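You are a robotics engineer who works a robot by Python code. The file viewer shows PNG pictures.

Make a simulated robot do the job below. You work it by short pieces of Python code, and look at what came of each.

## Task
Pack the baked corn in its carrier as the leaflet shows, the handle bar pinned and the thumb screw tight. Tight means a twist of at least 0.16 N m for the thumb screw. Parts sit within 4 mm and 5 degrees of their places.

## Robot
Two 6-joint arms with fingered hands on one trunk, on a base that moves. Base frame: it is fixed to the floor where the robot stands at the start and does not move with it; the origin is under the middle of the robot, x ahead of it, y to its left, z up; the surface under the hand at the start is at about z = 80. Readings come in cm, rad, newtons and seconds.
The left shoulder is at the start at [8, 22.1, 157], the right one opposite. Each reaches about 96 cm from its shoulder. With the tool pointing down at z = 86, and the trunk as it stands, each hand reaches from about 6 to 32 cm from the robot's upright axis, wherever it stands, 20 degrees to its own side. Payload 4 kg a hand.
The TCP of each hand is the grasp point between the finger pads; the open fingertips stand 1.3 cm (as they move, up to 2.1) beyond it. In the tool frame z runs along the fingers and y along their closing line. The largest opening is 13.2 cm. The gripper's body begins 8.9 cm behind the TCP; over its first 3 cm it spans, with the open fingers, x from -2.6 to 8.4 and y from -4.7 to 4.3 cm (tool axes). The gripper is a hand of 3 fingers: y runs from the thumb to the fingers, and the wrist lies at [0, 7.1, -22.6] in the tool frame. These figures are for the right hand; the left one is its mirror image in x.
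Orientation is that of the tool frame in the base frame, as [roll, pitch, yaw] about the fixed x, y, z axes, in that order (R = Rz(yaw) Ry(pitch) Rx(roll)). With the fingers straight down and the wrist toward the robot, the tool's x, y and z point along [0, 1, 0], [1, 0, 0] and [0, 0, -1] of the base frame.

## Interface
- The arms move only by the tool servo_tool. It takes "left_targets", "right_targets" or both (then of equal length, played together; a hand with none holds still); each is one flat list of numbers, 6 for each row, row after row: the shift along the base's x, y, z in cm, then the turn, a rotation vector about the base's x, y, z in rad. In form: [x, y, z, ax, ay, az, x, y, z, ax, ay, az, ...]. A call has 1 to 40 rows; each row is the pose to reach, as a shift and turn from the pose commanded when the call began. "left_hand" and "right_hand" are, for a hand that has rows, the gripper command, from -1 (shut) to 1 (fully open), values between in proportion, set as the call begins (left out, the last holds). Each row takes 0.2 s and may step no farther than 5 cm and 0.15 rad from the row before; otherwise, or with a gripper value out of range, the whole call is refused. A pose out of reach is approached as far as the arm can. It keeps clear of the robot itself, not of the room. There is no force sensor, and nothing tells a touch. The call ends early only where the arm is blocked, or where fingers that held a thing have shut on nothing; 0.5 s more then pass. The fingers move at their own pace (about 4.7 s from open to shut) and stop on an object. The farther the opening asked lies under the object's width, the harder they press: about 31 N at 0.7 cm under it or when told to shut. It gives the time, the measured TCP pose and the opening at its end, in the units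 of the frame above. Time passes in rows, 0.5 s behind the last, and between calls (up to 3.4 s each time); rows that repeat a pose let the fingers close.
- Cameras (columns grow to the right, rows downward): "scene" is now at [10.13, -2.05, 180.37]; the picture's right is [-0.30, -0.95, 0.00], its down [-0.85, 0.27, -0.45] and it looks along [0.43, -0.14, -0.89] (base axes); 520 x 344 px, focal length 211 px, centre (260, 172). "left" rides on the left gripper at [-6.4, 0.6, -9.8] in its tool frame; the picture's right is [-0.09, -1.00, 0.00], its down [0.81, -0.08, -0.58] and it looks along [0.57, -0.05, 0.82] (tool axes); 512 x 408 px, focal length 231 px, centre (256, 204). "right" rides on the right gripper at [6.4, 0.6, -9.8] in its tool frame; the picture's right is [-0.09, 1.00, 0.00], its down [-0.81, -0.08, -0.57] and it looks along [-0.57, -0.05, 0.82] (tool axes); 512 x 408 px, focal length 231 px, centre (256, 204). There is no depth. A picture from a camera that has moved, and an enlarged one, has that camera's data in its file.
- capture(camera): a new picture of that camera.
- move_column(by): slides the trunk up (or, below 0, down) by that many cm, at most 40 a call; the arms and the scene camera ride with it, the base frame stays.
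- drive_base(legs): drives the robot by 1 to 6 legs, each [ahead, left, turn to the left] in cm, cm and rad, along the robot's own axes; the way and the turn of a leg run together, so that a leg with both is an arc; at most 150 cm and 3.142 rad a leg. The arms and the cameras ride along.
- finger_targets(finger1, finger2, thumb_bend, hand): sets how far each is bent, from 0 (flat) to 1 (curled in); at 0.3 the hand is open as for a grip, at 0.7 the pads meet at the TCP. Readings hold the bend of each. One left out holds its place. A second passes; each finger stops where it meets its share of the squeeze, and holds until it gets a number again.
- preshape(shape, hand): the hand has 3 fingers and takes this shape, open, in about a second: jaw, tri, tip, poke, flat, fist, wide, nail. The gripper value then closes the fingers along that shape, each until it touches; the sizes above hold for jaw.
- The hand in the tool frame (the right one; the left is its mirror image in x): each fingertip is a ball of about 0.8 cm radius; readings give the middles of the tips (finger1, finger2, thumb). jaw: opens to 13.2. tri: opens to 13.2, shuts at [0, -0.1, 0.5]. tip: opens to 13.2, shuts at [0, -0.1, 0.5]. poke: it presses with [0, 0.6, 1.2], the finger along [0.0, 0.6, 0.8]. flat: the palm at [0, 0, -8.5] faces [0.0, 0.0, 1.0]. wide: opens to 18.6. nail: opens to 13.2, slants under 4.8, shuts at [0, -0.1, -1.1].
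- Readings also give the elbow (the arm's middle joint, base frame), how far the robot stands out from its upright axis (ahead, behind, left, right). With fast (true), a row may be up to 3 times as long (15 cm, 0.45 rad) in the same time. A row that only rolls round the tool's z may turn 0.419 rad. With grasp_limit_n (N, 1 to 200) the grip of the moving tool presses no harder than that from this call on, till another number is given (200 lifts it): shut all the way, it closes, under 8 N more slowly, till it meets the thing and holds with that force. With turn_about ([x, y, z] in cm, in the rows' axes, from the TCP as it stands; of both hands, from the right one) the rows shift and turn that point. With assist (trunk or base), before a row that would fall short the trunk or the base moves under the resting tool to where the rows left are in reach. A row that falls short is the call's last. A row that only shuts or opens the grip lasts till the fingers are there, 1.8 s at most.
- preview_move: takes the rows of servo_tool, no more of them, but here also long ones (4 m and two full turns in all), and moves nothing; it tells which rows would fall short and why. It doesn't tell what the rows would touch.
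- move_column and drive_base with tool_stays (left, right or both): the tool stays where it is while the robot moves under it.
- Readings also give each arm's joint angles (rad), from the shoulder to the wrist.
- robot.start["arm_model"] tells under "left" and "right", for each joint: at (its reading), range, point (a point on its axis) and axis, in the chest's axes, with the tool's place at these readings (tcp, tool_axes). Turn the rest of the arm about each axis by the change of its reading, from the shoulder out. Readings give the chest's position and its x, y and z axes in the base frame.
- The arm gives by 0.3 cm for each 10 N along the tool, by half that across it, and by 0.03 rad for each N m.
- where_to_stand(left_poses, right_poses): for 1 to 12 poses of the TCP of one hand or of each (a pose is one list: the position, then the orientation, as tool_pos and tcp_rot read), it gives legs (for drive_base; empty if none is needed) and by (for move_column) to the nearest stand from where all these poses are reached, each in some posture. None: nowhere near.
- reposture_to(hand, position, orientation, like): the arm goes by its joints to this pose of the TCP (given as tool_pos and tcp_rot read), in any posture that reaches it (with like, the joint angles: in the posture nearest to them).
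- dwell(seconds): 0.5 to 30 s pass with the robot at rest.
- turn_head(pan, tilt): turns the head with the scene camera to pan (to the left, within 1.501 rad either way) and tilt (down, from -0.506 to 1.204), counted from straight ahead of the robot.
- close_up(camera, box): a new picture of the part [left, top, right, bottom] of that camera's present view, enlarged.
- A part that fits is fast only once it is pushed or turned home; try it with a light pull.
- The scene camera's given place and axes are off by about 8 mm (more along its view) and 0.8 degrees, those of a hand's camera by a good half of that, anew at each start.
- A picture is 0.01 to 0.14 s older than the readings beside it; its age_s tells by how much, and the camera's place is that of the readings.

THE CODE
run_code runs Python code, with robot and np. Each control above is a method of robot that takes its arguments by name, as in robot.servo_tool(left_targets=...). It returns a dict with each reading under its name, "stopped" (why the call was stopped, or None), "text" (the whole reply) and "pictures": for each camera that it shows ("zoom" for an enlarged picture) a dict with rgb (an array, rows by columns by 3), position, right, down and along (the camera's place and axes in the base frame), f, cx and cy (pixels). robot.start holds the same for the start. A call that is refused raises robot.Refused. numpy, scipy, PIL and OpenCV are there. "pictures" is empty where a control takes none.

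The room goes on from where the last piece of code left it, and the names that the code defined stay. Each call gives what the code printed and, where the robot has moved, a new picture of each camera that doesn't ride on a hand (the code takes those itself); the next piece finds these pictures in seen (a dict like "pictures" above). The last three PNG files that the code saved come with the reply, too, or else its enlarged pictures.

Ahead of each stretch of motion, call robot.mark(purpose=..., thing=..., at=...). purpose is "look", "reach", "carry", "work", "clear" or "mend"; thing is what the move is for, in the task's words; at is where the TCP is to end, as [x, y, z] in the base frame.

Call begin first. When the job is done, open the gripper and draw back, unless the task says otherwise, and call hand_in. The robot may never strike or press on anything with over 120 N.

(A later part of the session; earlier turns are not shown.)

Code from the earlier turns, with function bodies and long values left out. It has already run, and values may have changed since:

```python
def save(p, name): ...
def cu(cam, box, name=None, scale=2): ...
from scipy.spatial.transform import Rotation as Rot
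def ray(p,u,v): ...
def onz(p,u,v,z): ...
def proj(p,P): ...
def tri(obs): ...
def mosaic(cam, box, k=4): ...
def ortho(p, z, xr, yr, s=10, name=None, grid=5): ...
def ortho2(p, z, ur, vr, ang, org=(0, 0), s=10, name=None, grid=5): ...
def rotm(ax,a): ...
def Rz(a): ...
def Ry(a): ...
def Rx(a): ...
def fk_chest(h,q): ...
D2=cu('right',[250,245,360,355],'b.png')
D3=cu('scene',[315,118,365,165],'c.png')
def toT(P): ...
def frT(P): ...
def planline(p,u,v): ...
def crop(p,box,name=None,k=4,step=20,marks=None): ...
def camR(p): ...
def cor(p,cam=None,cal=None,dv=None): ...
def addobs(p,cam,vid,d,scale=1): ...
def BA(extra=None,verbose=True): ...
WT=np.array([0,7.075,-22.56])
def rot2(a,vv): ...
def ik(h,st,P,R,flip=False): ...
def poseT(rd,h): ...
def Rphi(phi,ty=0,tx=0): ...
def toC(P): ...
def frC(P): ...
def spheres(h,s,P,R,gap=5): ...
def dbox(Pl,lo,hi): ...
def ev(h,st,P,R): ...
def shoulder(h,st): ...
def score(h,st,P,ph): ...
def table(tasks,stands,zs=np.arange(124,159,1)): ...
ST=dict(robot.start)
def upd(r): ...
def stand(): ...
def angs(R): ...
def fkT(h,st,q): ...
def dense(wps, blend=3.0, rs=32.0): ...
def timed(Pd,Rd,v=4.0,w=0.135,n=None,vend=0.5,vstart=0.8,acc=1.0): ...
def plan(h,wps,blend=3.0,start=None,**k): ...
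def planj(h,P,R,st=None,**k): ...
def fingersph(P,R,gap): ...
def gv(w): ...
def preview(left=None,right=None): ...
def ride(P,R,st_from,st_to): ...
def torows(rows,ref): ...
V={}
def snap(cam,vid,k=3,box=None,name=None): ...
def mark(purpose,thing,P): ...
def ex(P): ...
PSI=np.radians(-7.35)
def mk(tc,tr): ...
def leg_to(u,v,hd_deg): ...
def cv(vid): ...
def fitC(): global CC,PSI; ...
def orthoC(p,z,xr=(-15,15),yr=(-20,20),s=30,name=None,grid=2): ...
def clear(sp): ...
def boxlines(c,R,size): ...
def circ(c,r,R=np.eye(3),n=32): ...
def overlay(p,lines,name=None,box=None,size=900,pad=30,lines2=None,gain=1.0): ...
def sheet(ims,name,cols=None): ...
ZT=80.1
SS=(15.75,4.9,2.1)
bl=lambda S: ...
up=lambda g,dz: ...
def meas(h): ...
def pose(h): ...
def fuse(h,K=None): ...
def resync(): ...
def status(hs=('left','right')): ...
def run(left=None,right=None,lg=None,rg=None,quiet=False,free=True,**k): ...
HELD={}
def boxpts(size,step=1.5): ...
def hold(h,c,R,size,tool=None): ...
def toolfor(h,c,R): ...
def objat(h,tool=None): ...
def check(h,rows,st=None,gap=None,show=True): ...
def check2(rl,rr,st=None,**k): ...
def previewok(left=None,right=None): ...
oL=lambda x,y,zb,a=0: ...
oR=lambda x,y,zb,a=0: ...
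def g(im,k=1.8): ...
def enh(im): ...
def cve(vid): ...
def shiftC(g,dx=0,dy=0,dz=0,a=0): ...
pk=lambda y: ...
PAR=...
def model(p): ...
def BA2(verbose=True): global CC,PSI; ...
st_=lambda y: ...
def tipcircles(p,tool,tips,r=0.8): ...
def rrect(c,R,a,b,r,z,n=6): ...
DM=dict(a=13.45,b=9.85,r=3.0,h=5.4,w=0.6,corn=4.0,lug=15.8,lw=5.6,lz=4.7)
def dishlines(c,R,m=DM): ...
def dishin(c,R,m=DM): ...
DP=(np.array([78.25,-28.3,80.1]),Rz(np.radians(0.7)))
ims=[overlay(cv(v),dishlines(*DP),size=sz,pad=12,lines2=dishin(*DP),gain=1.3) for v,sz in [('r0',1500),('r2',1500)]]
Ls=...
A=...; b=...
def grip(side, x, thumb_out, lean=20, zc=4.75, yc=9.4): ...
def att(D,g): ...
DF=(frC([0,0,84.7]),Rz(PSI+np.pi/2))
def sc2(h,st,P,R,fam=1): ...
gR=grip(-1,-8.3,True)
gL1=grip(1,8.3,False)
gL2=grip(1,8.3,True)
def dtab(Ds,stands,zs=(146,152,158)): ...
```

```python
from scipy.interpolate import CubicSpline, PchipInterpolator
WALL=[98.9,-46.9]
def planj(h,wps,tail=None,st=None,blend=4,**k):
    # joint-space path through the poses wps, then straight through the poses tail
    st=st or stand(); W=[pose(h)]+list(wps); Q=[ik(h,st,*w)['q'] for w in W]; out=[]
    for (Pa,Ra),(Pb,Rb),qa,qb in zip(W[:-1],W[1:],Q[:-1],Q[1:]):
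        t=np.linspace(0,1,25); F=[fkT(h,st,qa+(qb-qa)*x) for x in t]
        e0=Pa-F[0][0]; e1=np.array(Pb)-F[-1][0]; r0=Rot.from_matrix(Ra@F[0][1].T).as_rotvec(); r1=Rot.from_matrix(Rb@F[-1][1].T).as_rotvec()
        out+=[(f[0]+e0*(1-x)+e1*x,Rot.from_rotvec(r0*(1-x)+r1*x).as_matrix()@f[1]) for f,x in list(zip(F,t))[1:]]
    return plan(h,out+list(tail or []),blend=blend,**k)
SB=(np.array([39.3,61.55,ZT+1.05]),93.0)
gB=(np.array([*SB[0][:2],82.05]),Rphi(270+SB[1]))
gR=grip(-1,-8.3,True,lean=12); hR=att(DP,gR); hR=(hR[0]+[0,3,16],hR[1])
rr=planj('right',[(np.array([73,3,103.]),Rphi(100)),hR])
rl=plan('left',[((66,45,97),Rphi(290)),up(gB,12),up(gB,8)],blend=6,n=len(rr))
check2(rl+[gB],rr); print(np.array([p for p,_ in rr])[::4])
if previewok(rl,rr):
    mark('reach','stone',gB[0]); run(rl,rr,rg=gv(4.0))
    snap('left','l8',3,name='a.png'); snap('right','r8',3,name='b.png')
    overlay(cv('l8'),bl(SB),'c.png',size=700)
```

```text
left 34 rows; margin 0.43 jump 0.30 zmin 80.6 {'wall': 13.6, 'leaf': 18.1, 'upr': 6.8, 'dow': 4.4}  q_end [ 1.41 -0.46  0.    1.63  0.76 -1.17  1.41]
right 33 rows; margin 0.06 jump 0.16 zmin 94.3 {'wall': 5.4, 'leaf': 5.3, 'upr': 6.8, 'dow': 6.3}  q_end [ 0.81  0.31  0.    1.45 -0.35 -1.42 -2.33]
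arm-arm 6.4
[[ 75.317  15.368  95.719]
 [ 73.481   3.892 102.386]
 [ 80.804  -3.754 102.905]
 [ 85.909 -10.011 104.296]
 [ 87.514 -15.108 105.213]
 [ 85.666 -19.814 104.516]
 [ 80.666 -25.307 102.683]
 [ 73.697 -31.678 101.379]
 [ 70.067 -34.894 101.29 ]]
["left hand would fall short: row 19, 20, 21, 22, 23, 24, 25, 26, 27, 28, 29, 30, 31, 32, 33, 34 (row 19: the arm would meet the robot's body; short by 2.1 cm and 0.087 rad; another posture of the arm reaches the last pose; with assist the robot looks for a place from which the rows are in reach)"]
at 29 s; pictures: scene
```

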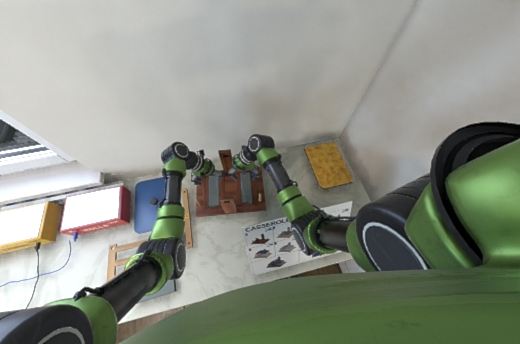

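```python
gB=(np.array([*SB[0][:2],82.05]),Rphi(90+SB[1]))
rl=plan('left',[((66,45,96),Rphi(250)),(gB[0]+[3,-2,8],Rphi(195)),up(gB,4)],blend=6,n=len(rr))
check2(rl+[gB],rr)
if previewok(rl+[gB],rr):
    mark('reach','stone',gB[0]); run(rl,rr,rg=gv(4.0))
    snap('left','l8',3); snap('right','r8',3,name='b.png')
    overlay(cv('l8'),bl(SB),'a.png',box=[0,0,1536,1224],size=1000)
    snap('scene','s8',6,[100,225,215,310]); overlay(cv('s8'),bl(SB),'c.png',size=700)
```

```text
left 34 rows; margin -0.23 jump 0.16 zmin 80.6 {'wall': 13.6, 'leaf': 18.1, 'upr': 5.8, 'dow': 4.4}  q_end [ 0.77 -0.3   0.    1.52 -0.48 -1.74 -0.74]
right 33 rows; margin 0.06 jump 0.16 zmin 94.3 {'wall': 5.4, 'leaf': 5.3, 'upr': 6.8, 'dow': 6.3}  q_end [ 0.81  0.31  0.    1.45 -0.35 -1.42 -2.33]
arm-arm 6.3
['left hand would fall short: row 12, 13, 14, 15, 16, 17, 18, 19, 20, 21, 22, 23, 24, 25, 26, 27, 28, 29, 30, 31, 32, 33, 34, 35 (row 12: joint 5 at its end (1 is at the shoulder); short by 0.5 cm and 0.017 rad; another posture of the arm reaches the last pose; with assist the robot looks for a place from which the rows are in reach)']
at 29 s; pictures: scene
```

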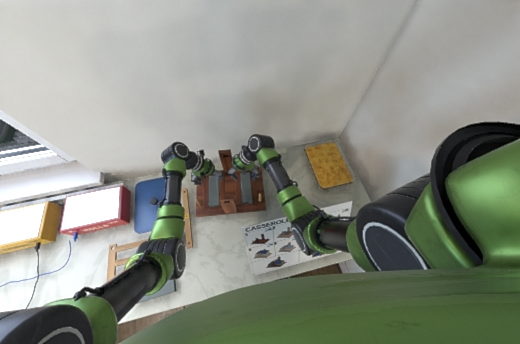

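```python
rl=planj('left',[(np.array([68,44,96.]),Rphi(262)),up(gB,7)],tail=[up(gB,3.5)],n=len(rr))
check2(rl+[gB],rr); print(np.array([p for p,_ in rl])[::4])
if previewok(rl+[gB],rr):
    mark('reach','stone',gB[0]); run(rl,rr,rg=gv(4.0))
    snap('left','l8',3); snap('right','r8',3,name='b.png')
    snap('scene','s8',6,[100,225,215,310])
    sheet([overlay(cv('l8'),bl(SB),box=[0,0,1536,1224],size=900),overlay(cv('s8'),bl(SB),size=600)],'a.png')
```

```text
left 34 rows; margin 0.10 jump 0.14 zmin 80.6 {'wall': 13.5, 'leaf': 18.1, 'upr': 6.8, 'dow': 4.5}  q_end [ 0.77 -0.3   0.    1.52 -0.48 -1.74 -0.74]
right 33 rows; margin 0.06 jump 0.16 zmin 94.3 {'wall': 5.4, 'leaf': 5.3, 'upr': 6.8, 'dow': 6.3}  q_end [ 0.81  0.31  0.    1.45 -0.35 -1.42 -2.33]
arm-arm 6.5
[[76.769 32.887 95.108]
 [73.451 38.242 95.235]
 [67.755 45.796 95.336]
 [65.063 53.873 92.788]
 [60.048 59.625 91.021]
 [53.144 62.492 89.679]
 [45.333 62.702 88.96 ]
 [39.76  61.665 88.419]
 [39.3   61.55  85.55 ]]
['every row is in reach']
t 37.2 stopped None stand [ 23.81  21.82   3.89 157.01]
  left [39.47 61.41 85.56] [182.82   0.23   0.26] err [ 0.17 -0.14  0.01] [ 0.22  0.27 -0.18] open 6.91 q [ 0.76 -0.33  0.    1.65 -0.49 -1.82 -0.78]
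  right [ 69.87 -34.92 101.35] [270.66  -0.11 -12.18] err [-0.2  -0.03  0.06] [ 0.18 -0.11 -0.04] open 3.93 q [ 0.81  0.3   0.    1.46 -0.35 -1.42 -2.33]
at 37 s; pictures: scene, b.png, a.png
```

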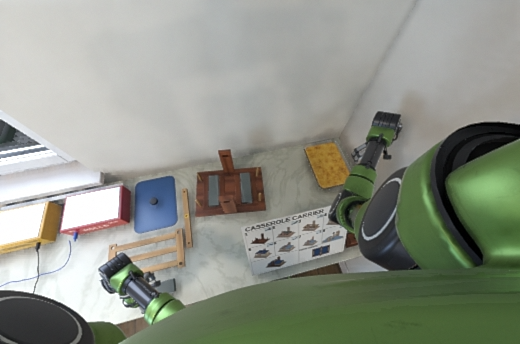

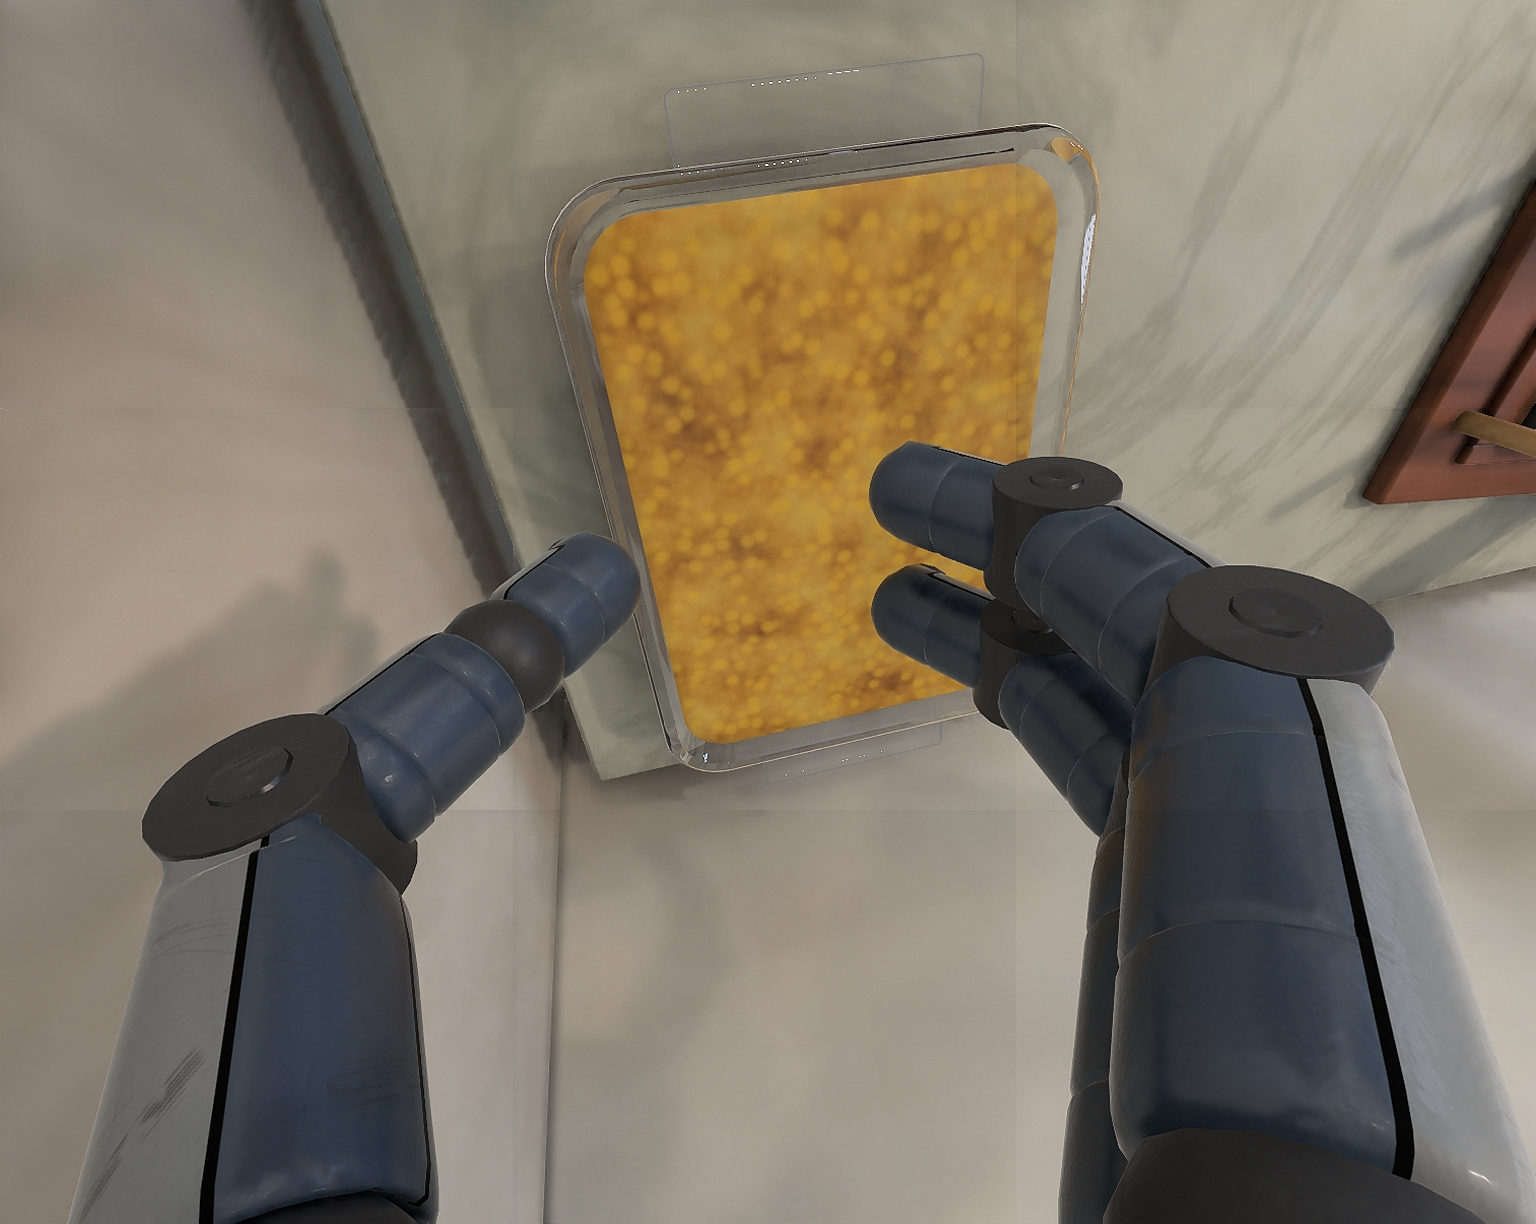

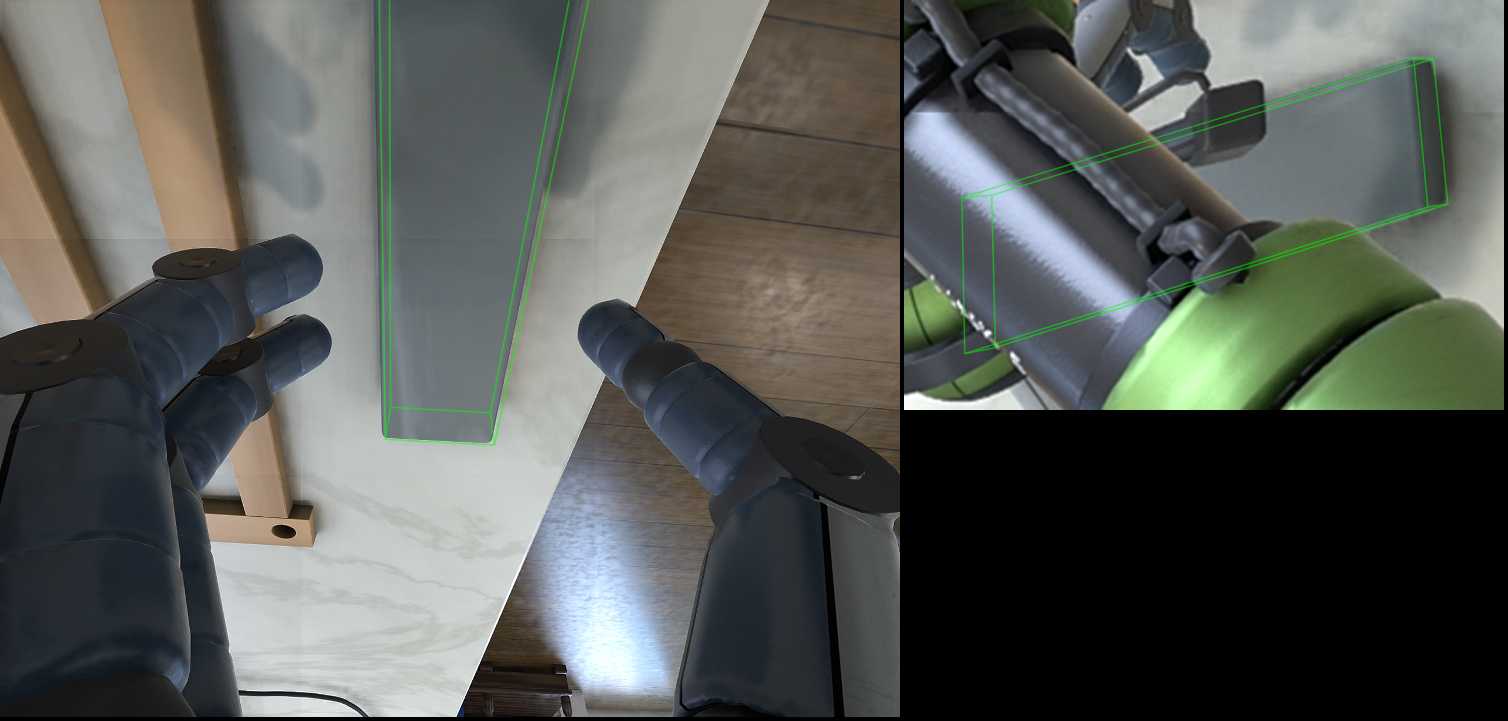

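```python
SB=(np.array([39.37,61.52,ZT+1.05]),93.0); gB=(np.array([*SB[0][:2],82.1]),Rphi(90+SB[1]))
run(plan('left',[gB],v=2)); run([gB]*3,lg=gv(3.8),free=False)
snap('left','l9',2); overlay(cv('l9'),bl(SB),'c.png',box=[200,0,824,650],size=600)
assert 4.3<ST['left_opening']<4.9
hold('left',SB[0],Rz(np.radians(SB[1]-180)),SS)
rl=planj('left',[up(gB,4),oL(-9,26,92.5,-8),oL(0,12,92.5)],tail=[oL(0,1,90),oL(0,0,87),oL(0,0,82.8)])
check('left',rl)
```

```text
t 38.2 stopped None stand [ 23.82  21.83   3.89 157.01]
  left [39.31 61.51 82.13] [182.82   0.23   0.26] err [-0.06 -0.01  0.03] [ 0.22  0.27 -0.18] open 6.91 q [ 0.76 -0.29  0.    1.51 -0.48 -1.74 -0.73]
t 39.5 stopped None stand [ 23.81  21.83   3.89 157.  ]
  left [39.38 61.6  82.03] [182.82   0.17  -0.38] err [ 0.01  0.08 -0.07] [ 0.19 -0.37 -0.18] open 4.63 q [ 0.77 -0.3   0.    1.51 -0.47 -1.72 -0.74]
left 24 rows; margin 0.07 jump 0.20 zmin 82.0 {'wall': 12.8, 'leaf': 13.6, 'upr': 1.7, 'dow': 4.2} ('obj', {'wall': 13.3, 'leaf': 21.8, 'upr': 2.4, 'dow': 2.3}) q_end [-0.34  0.4   0.    0.79  0.76 -1.19  1.42]
at 39 s; pictures: scene, c.png
```

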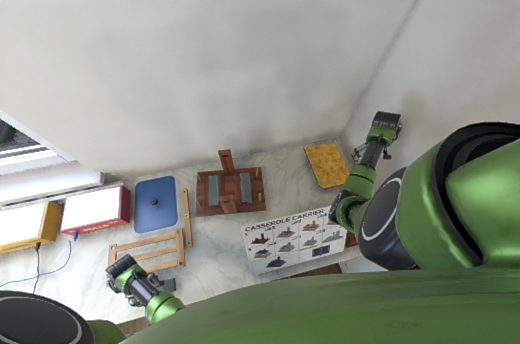

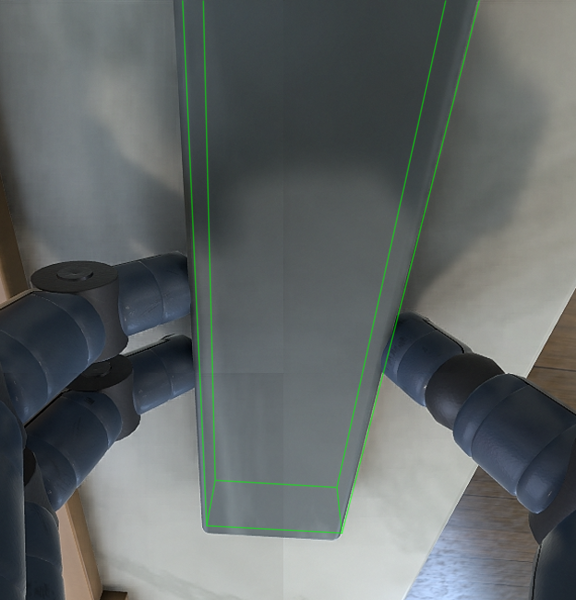

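```python
def objlow(h,rows): return np.array([(objat(h,t)[0]+HELD[h][2]@objat(h,t)[1].T)[:,2].min() for t in rows]).round(1)
lo=objlow('left',rl); print(lo)
assert lo[2:-2].min()>82.3
if previewok(rl):
    mark('carry','stone',rl[-1][0]); run(rl)
    snap('left','l10',3); snap('scene','s10',7,[185,143,275,222])
    zl=objat('left')[0][2]+1.05
    sheet([orthoC(cve('l10'),82.08,(-13,8),(-14,14),36,grid=1),orthoC(cve('l10'),zl,(-13,8),(-4,4),36,grid=1)],'a.png')
    pk=lambda y:[frC(np.array([[-8.1,y-2.65,82.08],[8.1,y-2.65,82.08],[8.1,y+2.65,82.08],[-8.1,y+2.65,82.08],[-8.1,y-2.65,82.08]]))]
    overlay(cv('l10'),boxlines(*objat('left'),SS),'b.png',box=[0,0,1536,1000],size=1200,lines2=st_(8)+st_(-8))
    overlay(cv('s10'),boxlines(*objat('left'),SS),'c.png',size=800,pad=120,lines2=pk(0)+pk(8)+pk(-8))
```

```text
[81.4 83.4 83.6 83.4 83.5 84.  84.8 85.7 86.6 87.7 89.2 91.2 92.4 92.3 92.3 92.4 92.2 91.4 90.6 89.2 86.9 84.9 83.6 82.8]
['every row is in reach']
t 45.0 stopped None stand [ 23.93  21.72   3.89 156.98]
  left [76.28 24.4  84.81] [262.64  -0.17  -0.38] err [ 0.14 -0.02  0.01] [ 0.35 -0.22  0.03] open 4.58 q [-0.35  0.39  0.    0.8   0.75 -1.18  1.42]
at 45 s; pictures: scene, a.png, b.png, c.png
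```

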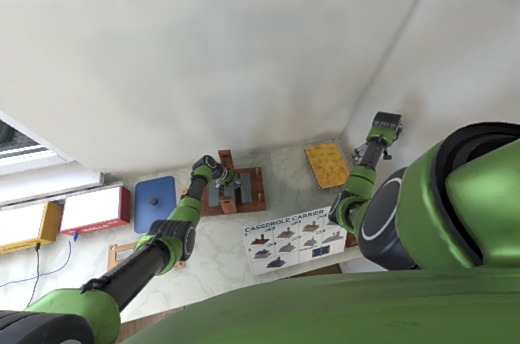

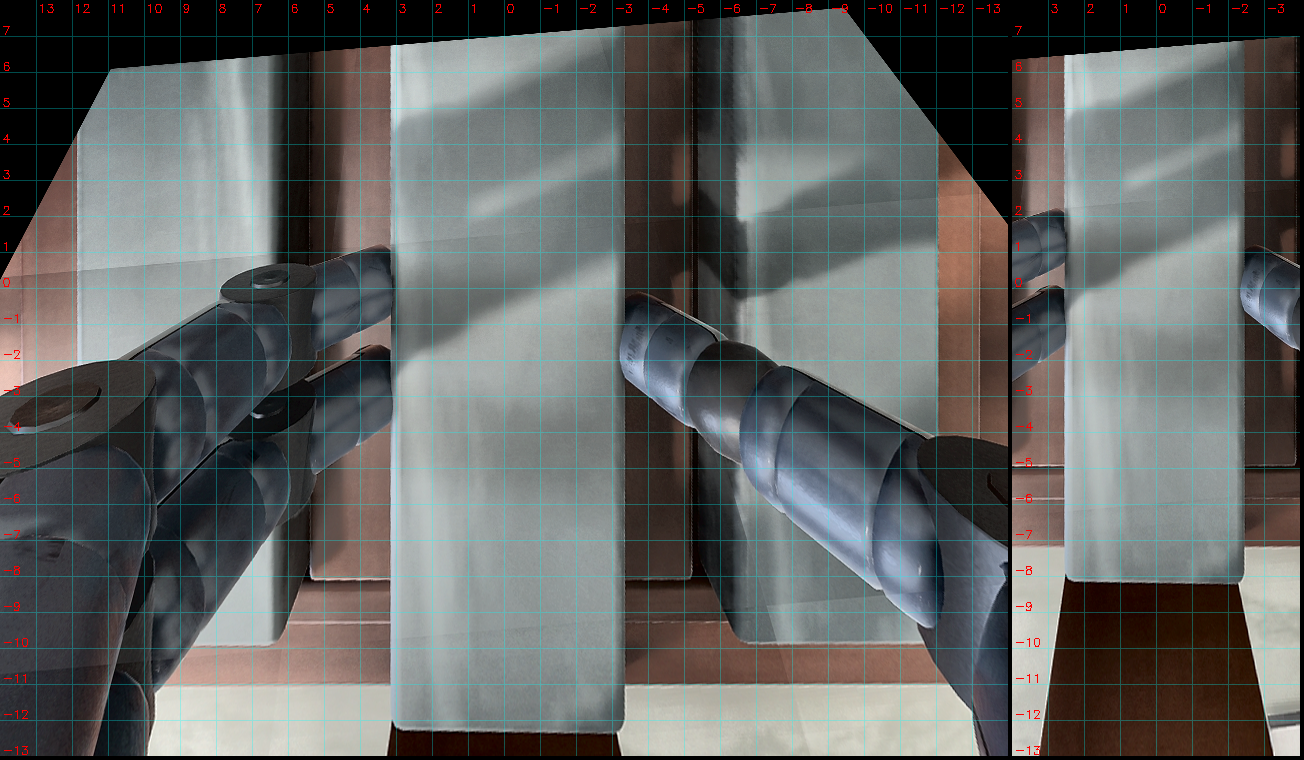

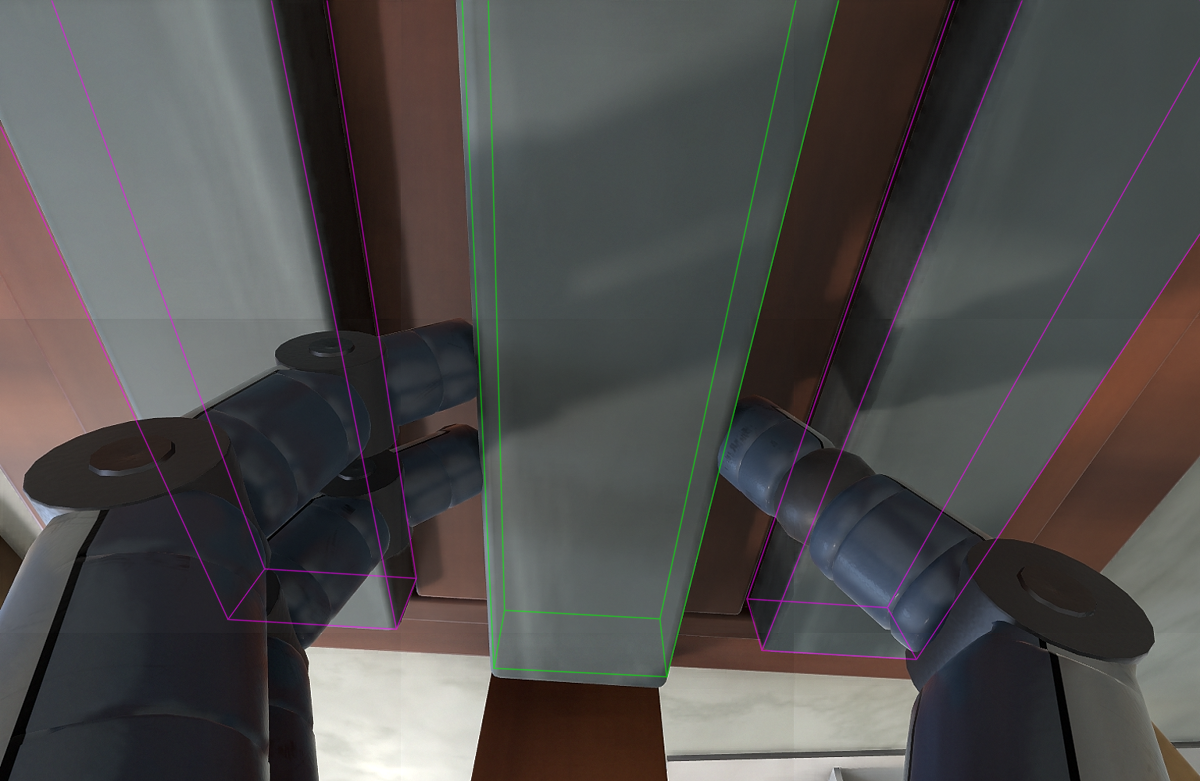

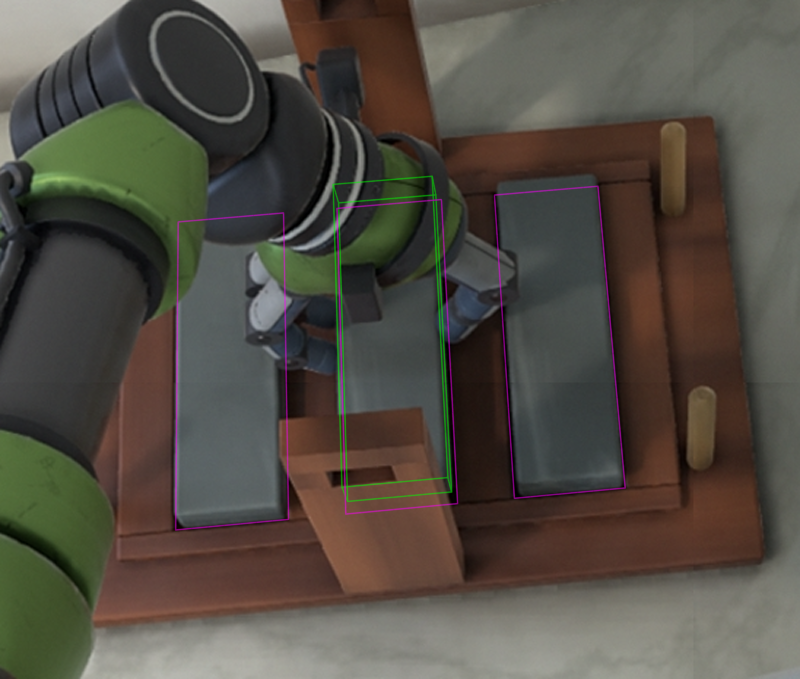

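```python
p0=pose('left')
run(plan('left',[shiftC(p0,.12,0,-.4),shiftC(p0,.12,0,-1.17)],blend=0,v=0.4),free=False)
e=meas('left')[0][2]-pose('left')[0][2]
snap('scene','s11',7,[185,143,275,222]); snap('left','l11',3)
im1=overlay(cv('l11'),st_(0),box=[0,0,1536,1000],size=800,lines2=st_(8)+st_(-8))
if e<0.25:
    HELD.clear(); a=pose('left')
    rl=[a]*3+plan('left',[up(a,4),shiftC(a,-0.5,3,9),shiftC(a,-1,8,11.5)],start=a)
    check('left',rl,gap=5.8); mark('clear','stone',rl[-1][0]); run(rl,lg=gv(5.8))
    snap('left','l12',3); snap('scene','s12',7,[185,143,275,222])
    overlay(cv('l12'),st_(0)+st_(8)+st_(-8),'a.png',size=1100)
    sheet([im1,overlay(cv('s12'),st_(0)+st_(8)+st_(-8),size=700,pad=40)],'b.png')
else: sheet([im1],'b.png')
```

```text
t 46.0 stopped None stand [ 23.89  21.74   3.89 156.99]
  left [76.32 24.23 83.67] [262.64  -0.29  -0.38] err [ 0.03 -0.16  0.04] [ 0.25 -0.28  0.02] open 4.63 q [-0.35  0.42  0.    0.71  0.77 -1.14  1.38]
left 11 rows; margin 0.29 jump 0.15 zmin 82.2 {'wall': 14.0, 'leaf': 13.6, 'upr': 1.6, 'dow': 6.0}  q_end [-0.17  0.24  0.    1.34  0.7  -1.59  1.56]
t 49.7 stopped None stand [ 23.93  21.71   3.89 157.06]
  left [76.44 32.46 94.92] [262.52  -0.23  -0.38] err [ 0.11  0.01 -0.21] [ 0.26 -0.22 -0.09] open 5.74 q [-0.18  0.24  0.    1.33  0.69 -1.58  1.55]
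at 50 s; pictures: scene, a.png, b.png
```

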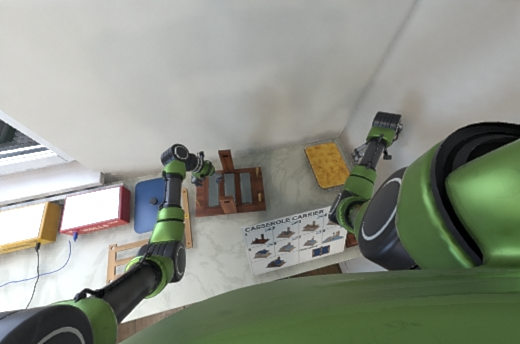

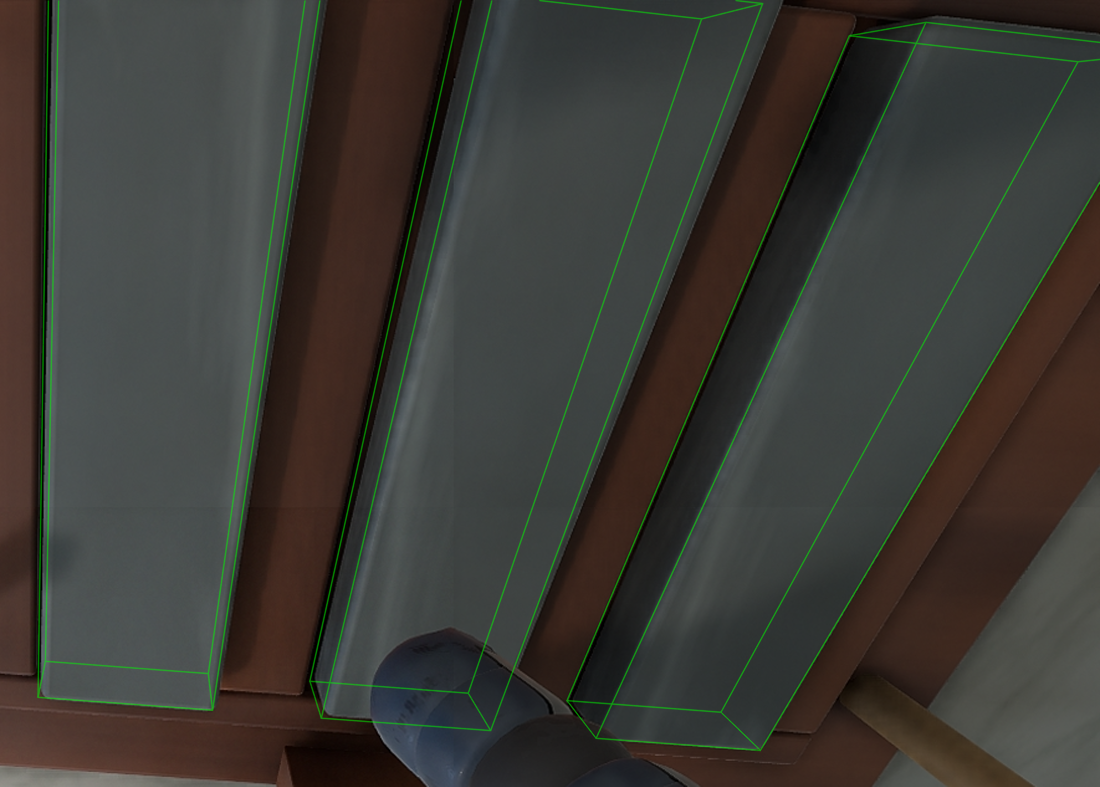

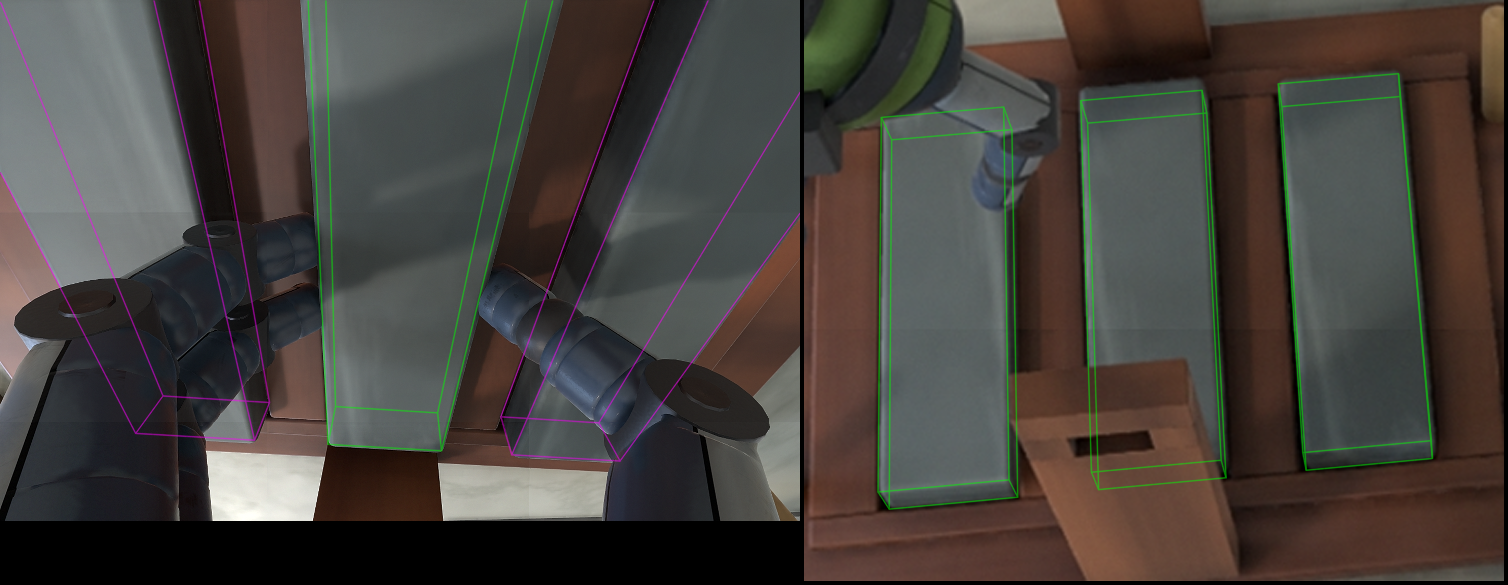

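```python
tl=boxlines(frC([0.2,-0.1,81.55+1.05+0.22]),Rz(PSI)@Ry(-0.028),(15.85,4.9,2.1))
sheet([overlay(cv('l12'),tl,size=900),overlay(cv('s12'),tl,size=900,pad=30)],'a.png')
p=cu('scene',[215,170,250,193],'b.png')
```

```text
at 50 s; pictures: a.png, b.png
```

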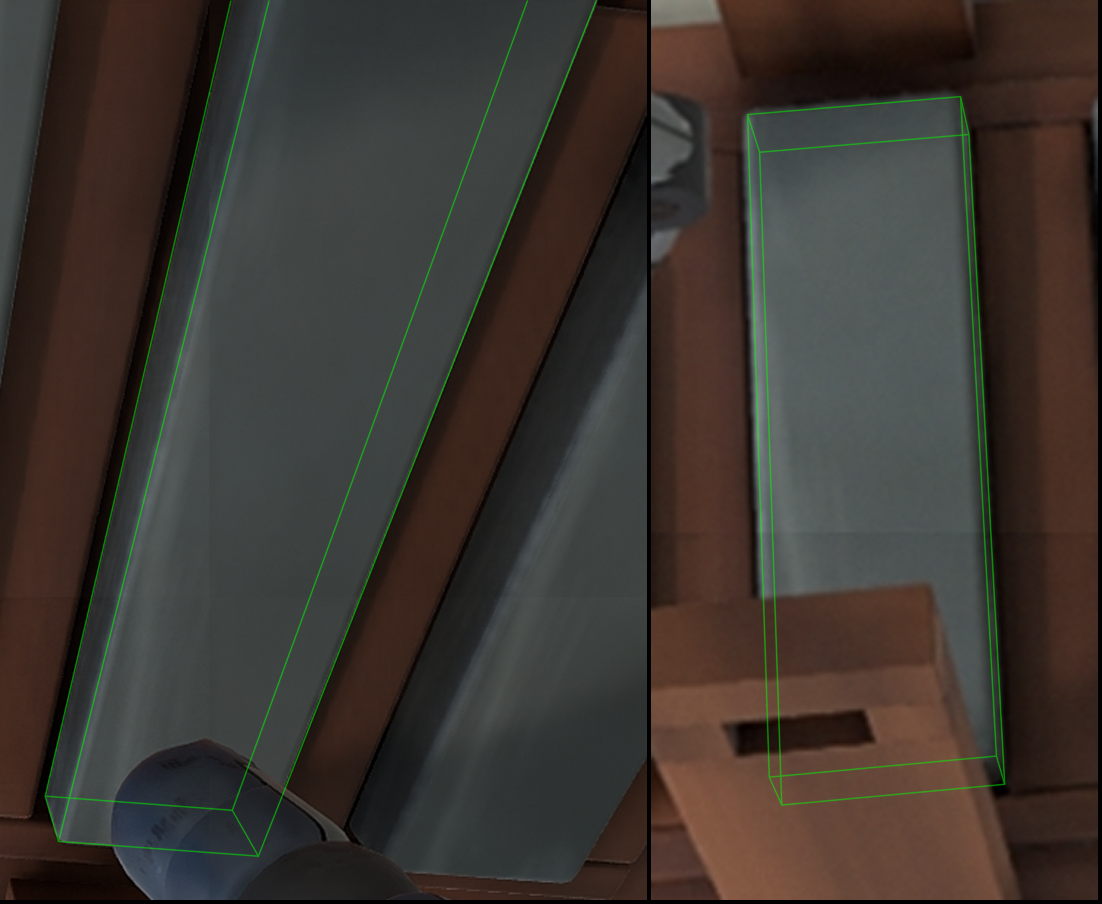

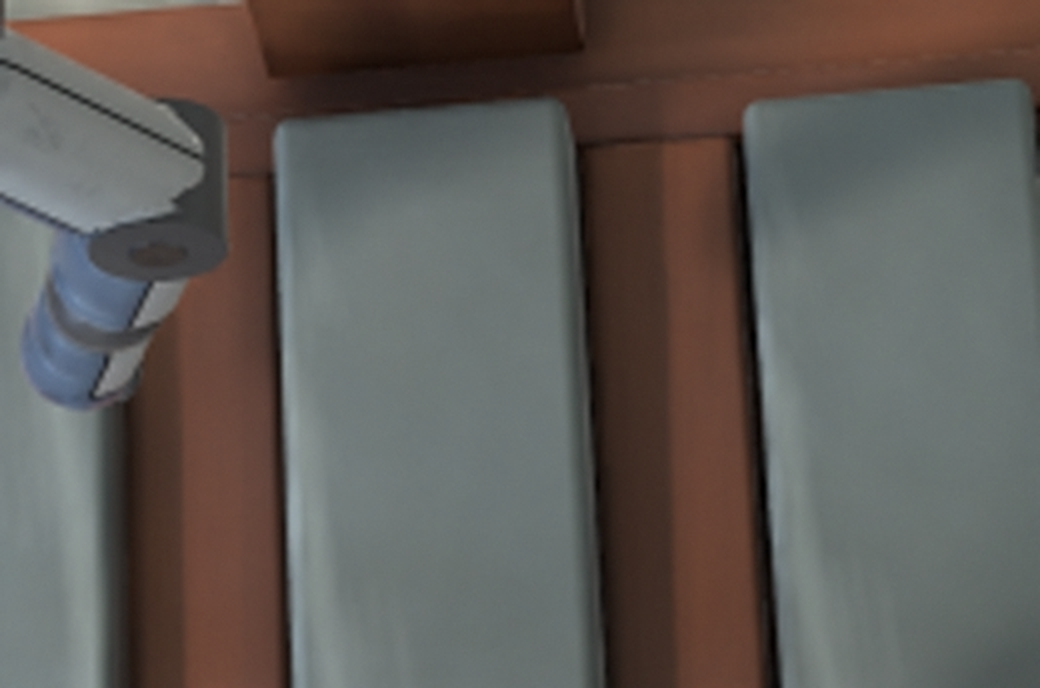

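```python
gm=(frC([0.2,-0.08,83.8]),Rphi(270+np.degrees(PSI)))
rl=plan('left',[shiftC(gm,-.3,2,8),up(gm,4),gm],v=3.5); check('left',rl)
mark('mend','stone',gm[0]); run(rl,lg=gv(6.0))
run([gm]*2,lg=gv(3.8),free=False,grasp_limit_n=12)
run([shiftC(gm,-.1,0.02),shiftC(gm,-.2,0.04),shiftC(gm,-.3,0.05),shiftC(gm,-.3,0.05,-.1)],free=False)
a=pose('left'); run([a]*2+plan('left',[up(a,3.5)],start=a),lg=gv(5.8),grasp_limit_n=200)
snap('left','l13',3); snap('scene','s13',7,[185,143,275,222])
sheet([overlay(cv('l13'),st_(0)+st_(8)+st_(-8),size=900),overlay(cv('s13'),st_(0)+st_(8)+st_(-8),size=600,pad=40)],'b.png')
```

```text
left 8 rows; margin 0.30 jump 0.12 zmin 82.4 {'wall': 13.9, 'leaf': 13.7, 'upr': 1.5, 'dow': 6.2}  q_end [-0.34  0.42  0.    0.71  0.77 -1.15  1.38]
t 51.9 stopped None stand [ 23.95  21.67   3.89 157.06]
  left [76.33 24.39 83.65] [262.52   0.06  -0.03] err [-0.    0.08 -0.15] [ 0.04  0.05 -0.09] open 5.97 q [-0.34  0.43  0.    0.7   0.78 -1.14  1.37]
t 54.1 stopped None stand [ 23.98  21.8    3.89 156.99]
  left [76.3  24.42 83.64] [262.52   0.06  -0.03] err [-0.03  0.11 -0.16] [ 0.04  0.05 -0.09] open 4.58 q [-0.34  0.43  0.    0.7   0.77 -1.14  1.38]
t 56.0 stopped None stand [ 23.97  21.8    3.89 156.99]
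  left [75.94 24.22 83.71] [262.52   0.06  -0.03] err [-0.1  -0.17  0.01] [ 0.04  0.05 -0.09] open 4.58 q [-0.34  0.41  0.    0.73  0.77 -1.15  1.38]
t 59.1 stopped None stand [ 23.95  21.69   3.89 157.02]
  left [75.99 24.35 87.39] [262.52   0.06  -0.03] err [-0.05 -0.05  0.19] [ 0.04  0.05 -0.09] open 5.72 q [-0.34  0.34  0.    0.95  0.73 -1.26  1.5 ]
at 59 s; pictures: scene, b.png
```

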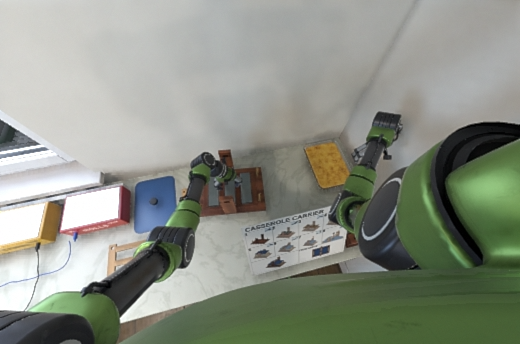

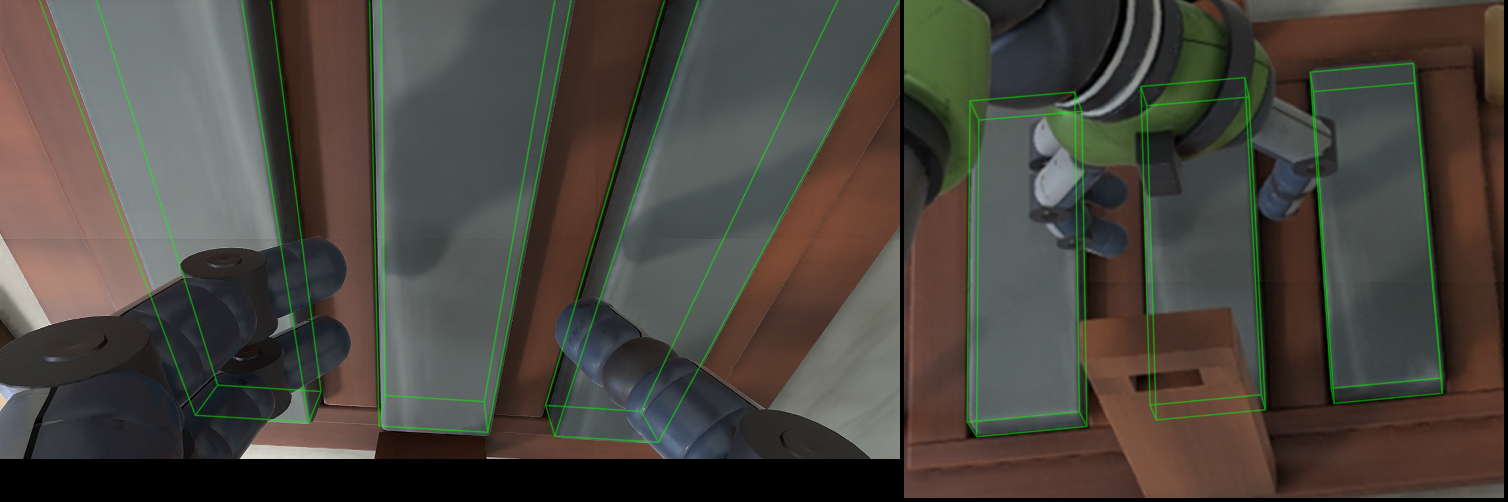

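```python
RM=dict(t=0.9,sw=2.4,so=6.0)
def racklines(c,R,m=RM):
    # c: middle of the top face; x across, y along
    L=[]
    for s in(1,-1):
        L+=boxlines(c+R@[0,s*14.53,-m['t']/2],R,(16.7,2.96,m['t']))
        for q in(1,-1): L.append(circ(c+R@[q*6.8,s*14.4,0],0.75,R))
    for x in(-m['so'],0,m['so']): L+=boxlines(c+R@[x,0,-m['t']/2],R,(m['sw'],26.1,m['t']))
    return L
RK=(np.array([PAR['ru'],PAR['rv'],PAR['rz']]),Rz(PAR['ra']))
sheet([overlay(cv('l7'),racklines(*RK),box=[330,740,570,930],size=750,gain=1.3),overlay(cv('l8'),racklines(*RK),box=[330,760,570,950],size=750),
       overlay(cv('l0'),racklines(*RK),box=[650,590,920,820],size=750),overlay(cv('l1'),racklines(*RK),box=[150,0,520,310],size=750)],'a.png',2)
sheet([crop(V['l7'],[330,740,570,930],k=3,step=0),crop(V['l8'],[330,760,570,950],k=3,step=0)],'b.png')
```

```text
at 59 s; pictures: a.png, b.png
```

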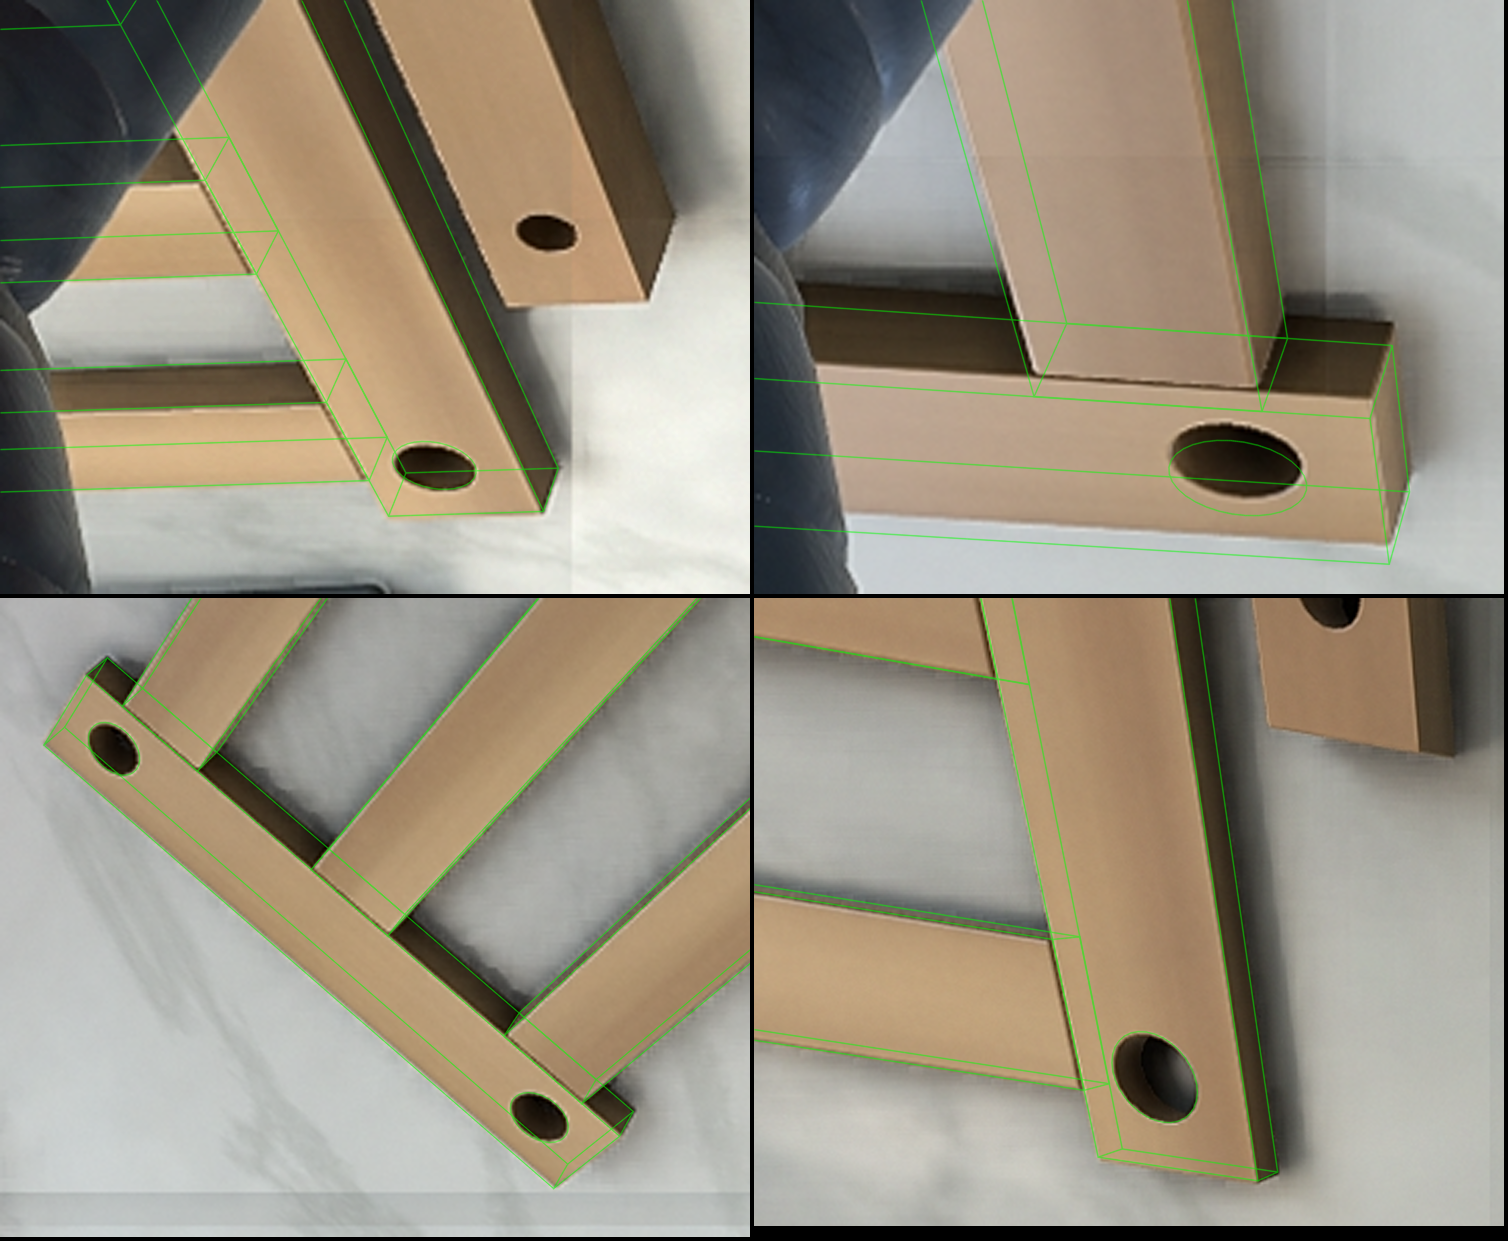

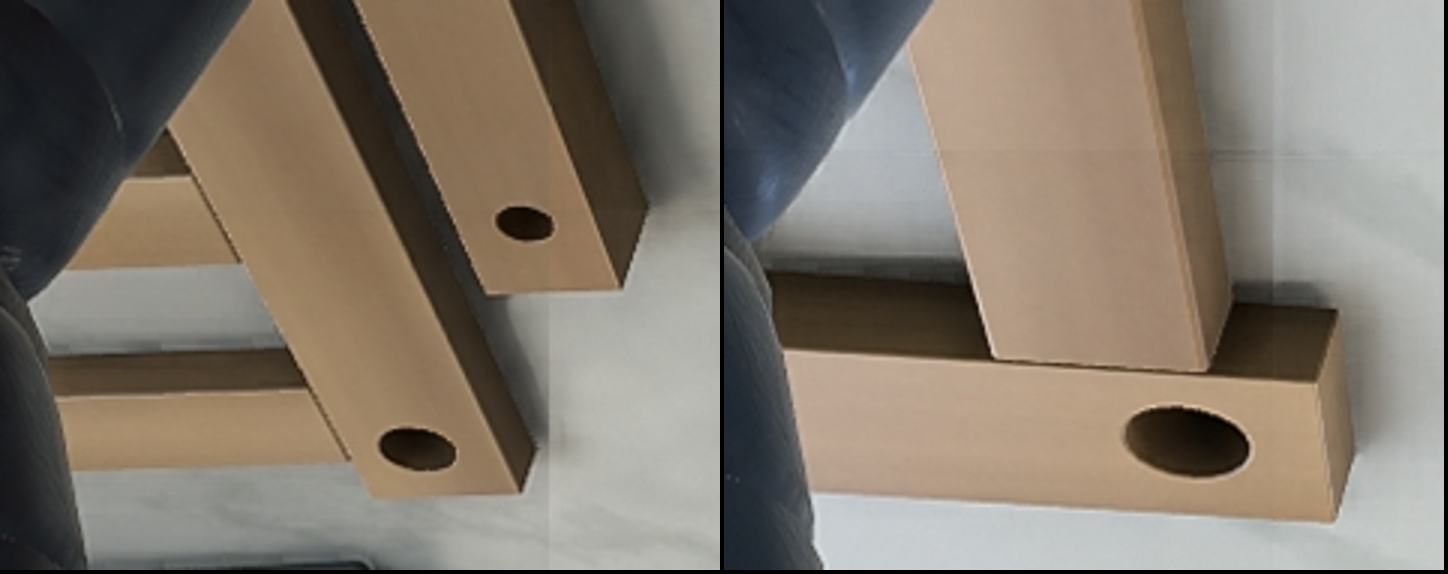

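```python
addobs(V['l8'],'left','l8',dict(rNL=(484.3,907.3),rcNLi=(330+(1316-724)/3,760+383/3),rcNLo=(330+(1335-724)/3,760+522/3)))
RM['t']=0.95
gK=(np.array([*RK[0][:2],81.4]),Rphi(360+np.degrees(PAR['ra'])))
a=pose('left')
rl=planj('left',[shiftC(a,-.5,2,6),shiftC(a,-2,13,8.5),up(gK,9)],tail=[up(gK,5)]); check('left',rl+[gK])
if previewok(rl+[gK]):
    mark('reach','rack',gK[0]); run(rl,lg=gv(3.8))
    snap('left','l14',3,name='a.png'); snap('scene','s14',6,[95,143,275,290])
    sheet([overlay(cv('s14'),st_(0)+st_(8)+st_(-8),size=700,pad=40),overlay(cv('s14'),racklines(*RK),size=800,pad=20)],'b.png')
```

```text
left 23 rows; margin 0.34 jump 0.20 zmin 80.0 {'wall': 14.2, 'leaf': 13.9, 'upr': 1.8, 'dow': 3.8}  q_end [ 0.85 -0.21  0.    1.43  0.72 -0.88  1.86]
['every row is in reach']
t 64.8 stopped None stand [ 23.78  21.91   3.89 157.03]
  left [53.98 65.23 86.43] [ 0.74 -0.17 -0.03] err [-0.03 -0.11  0.03] [0.17 0.04 0.1 ] open 3.86 q [ 0.83 -0.27  0.    1.63  0.64 -0.98  1.99]
at 65 s; pictures: scene, a.png, b.png
```

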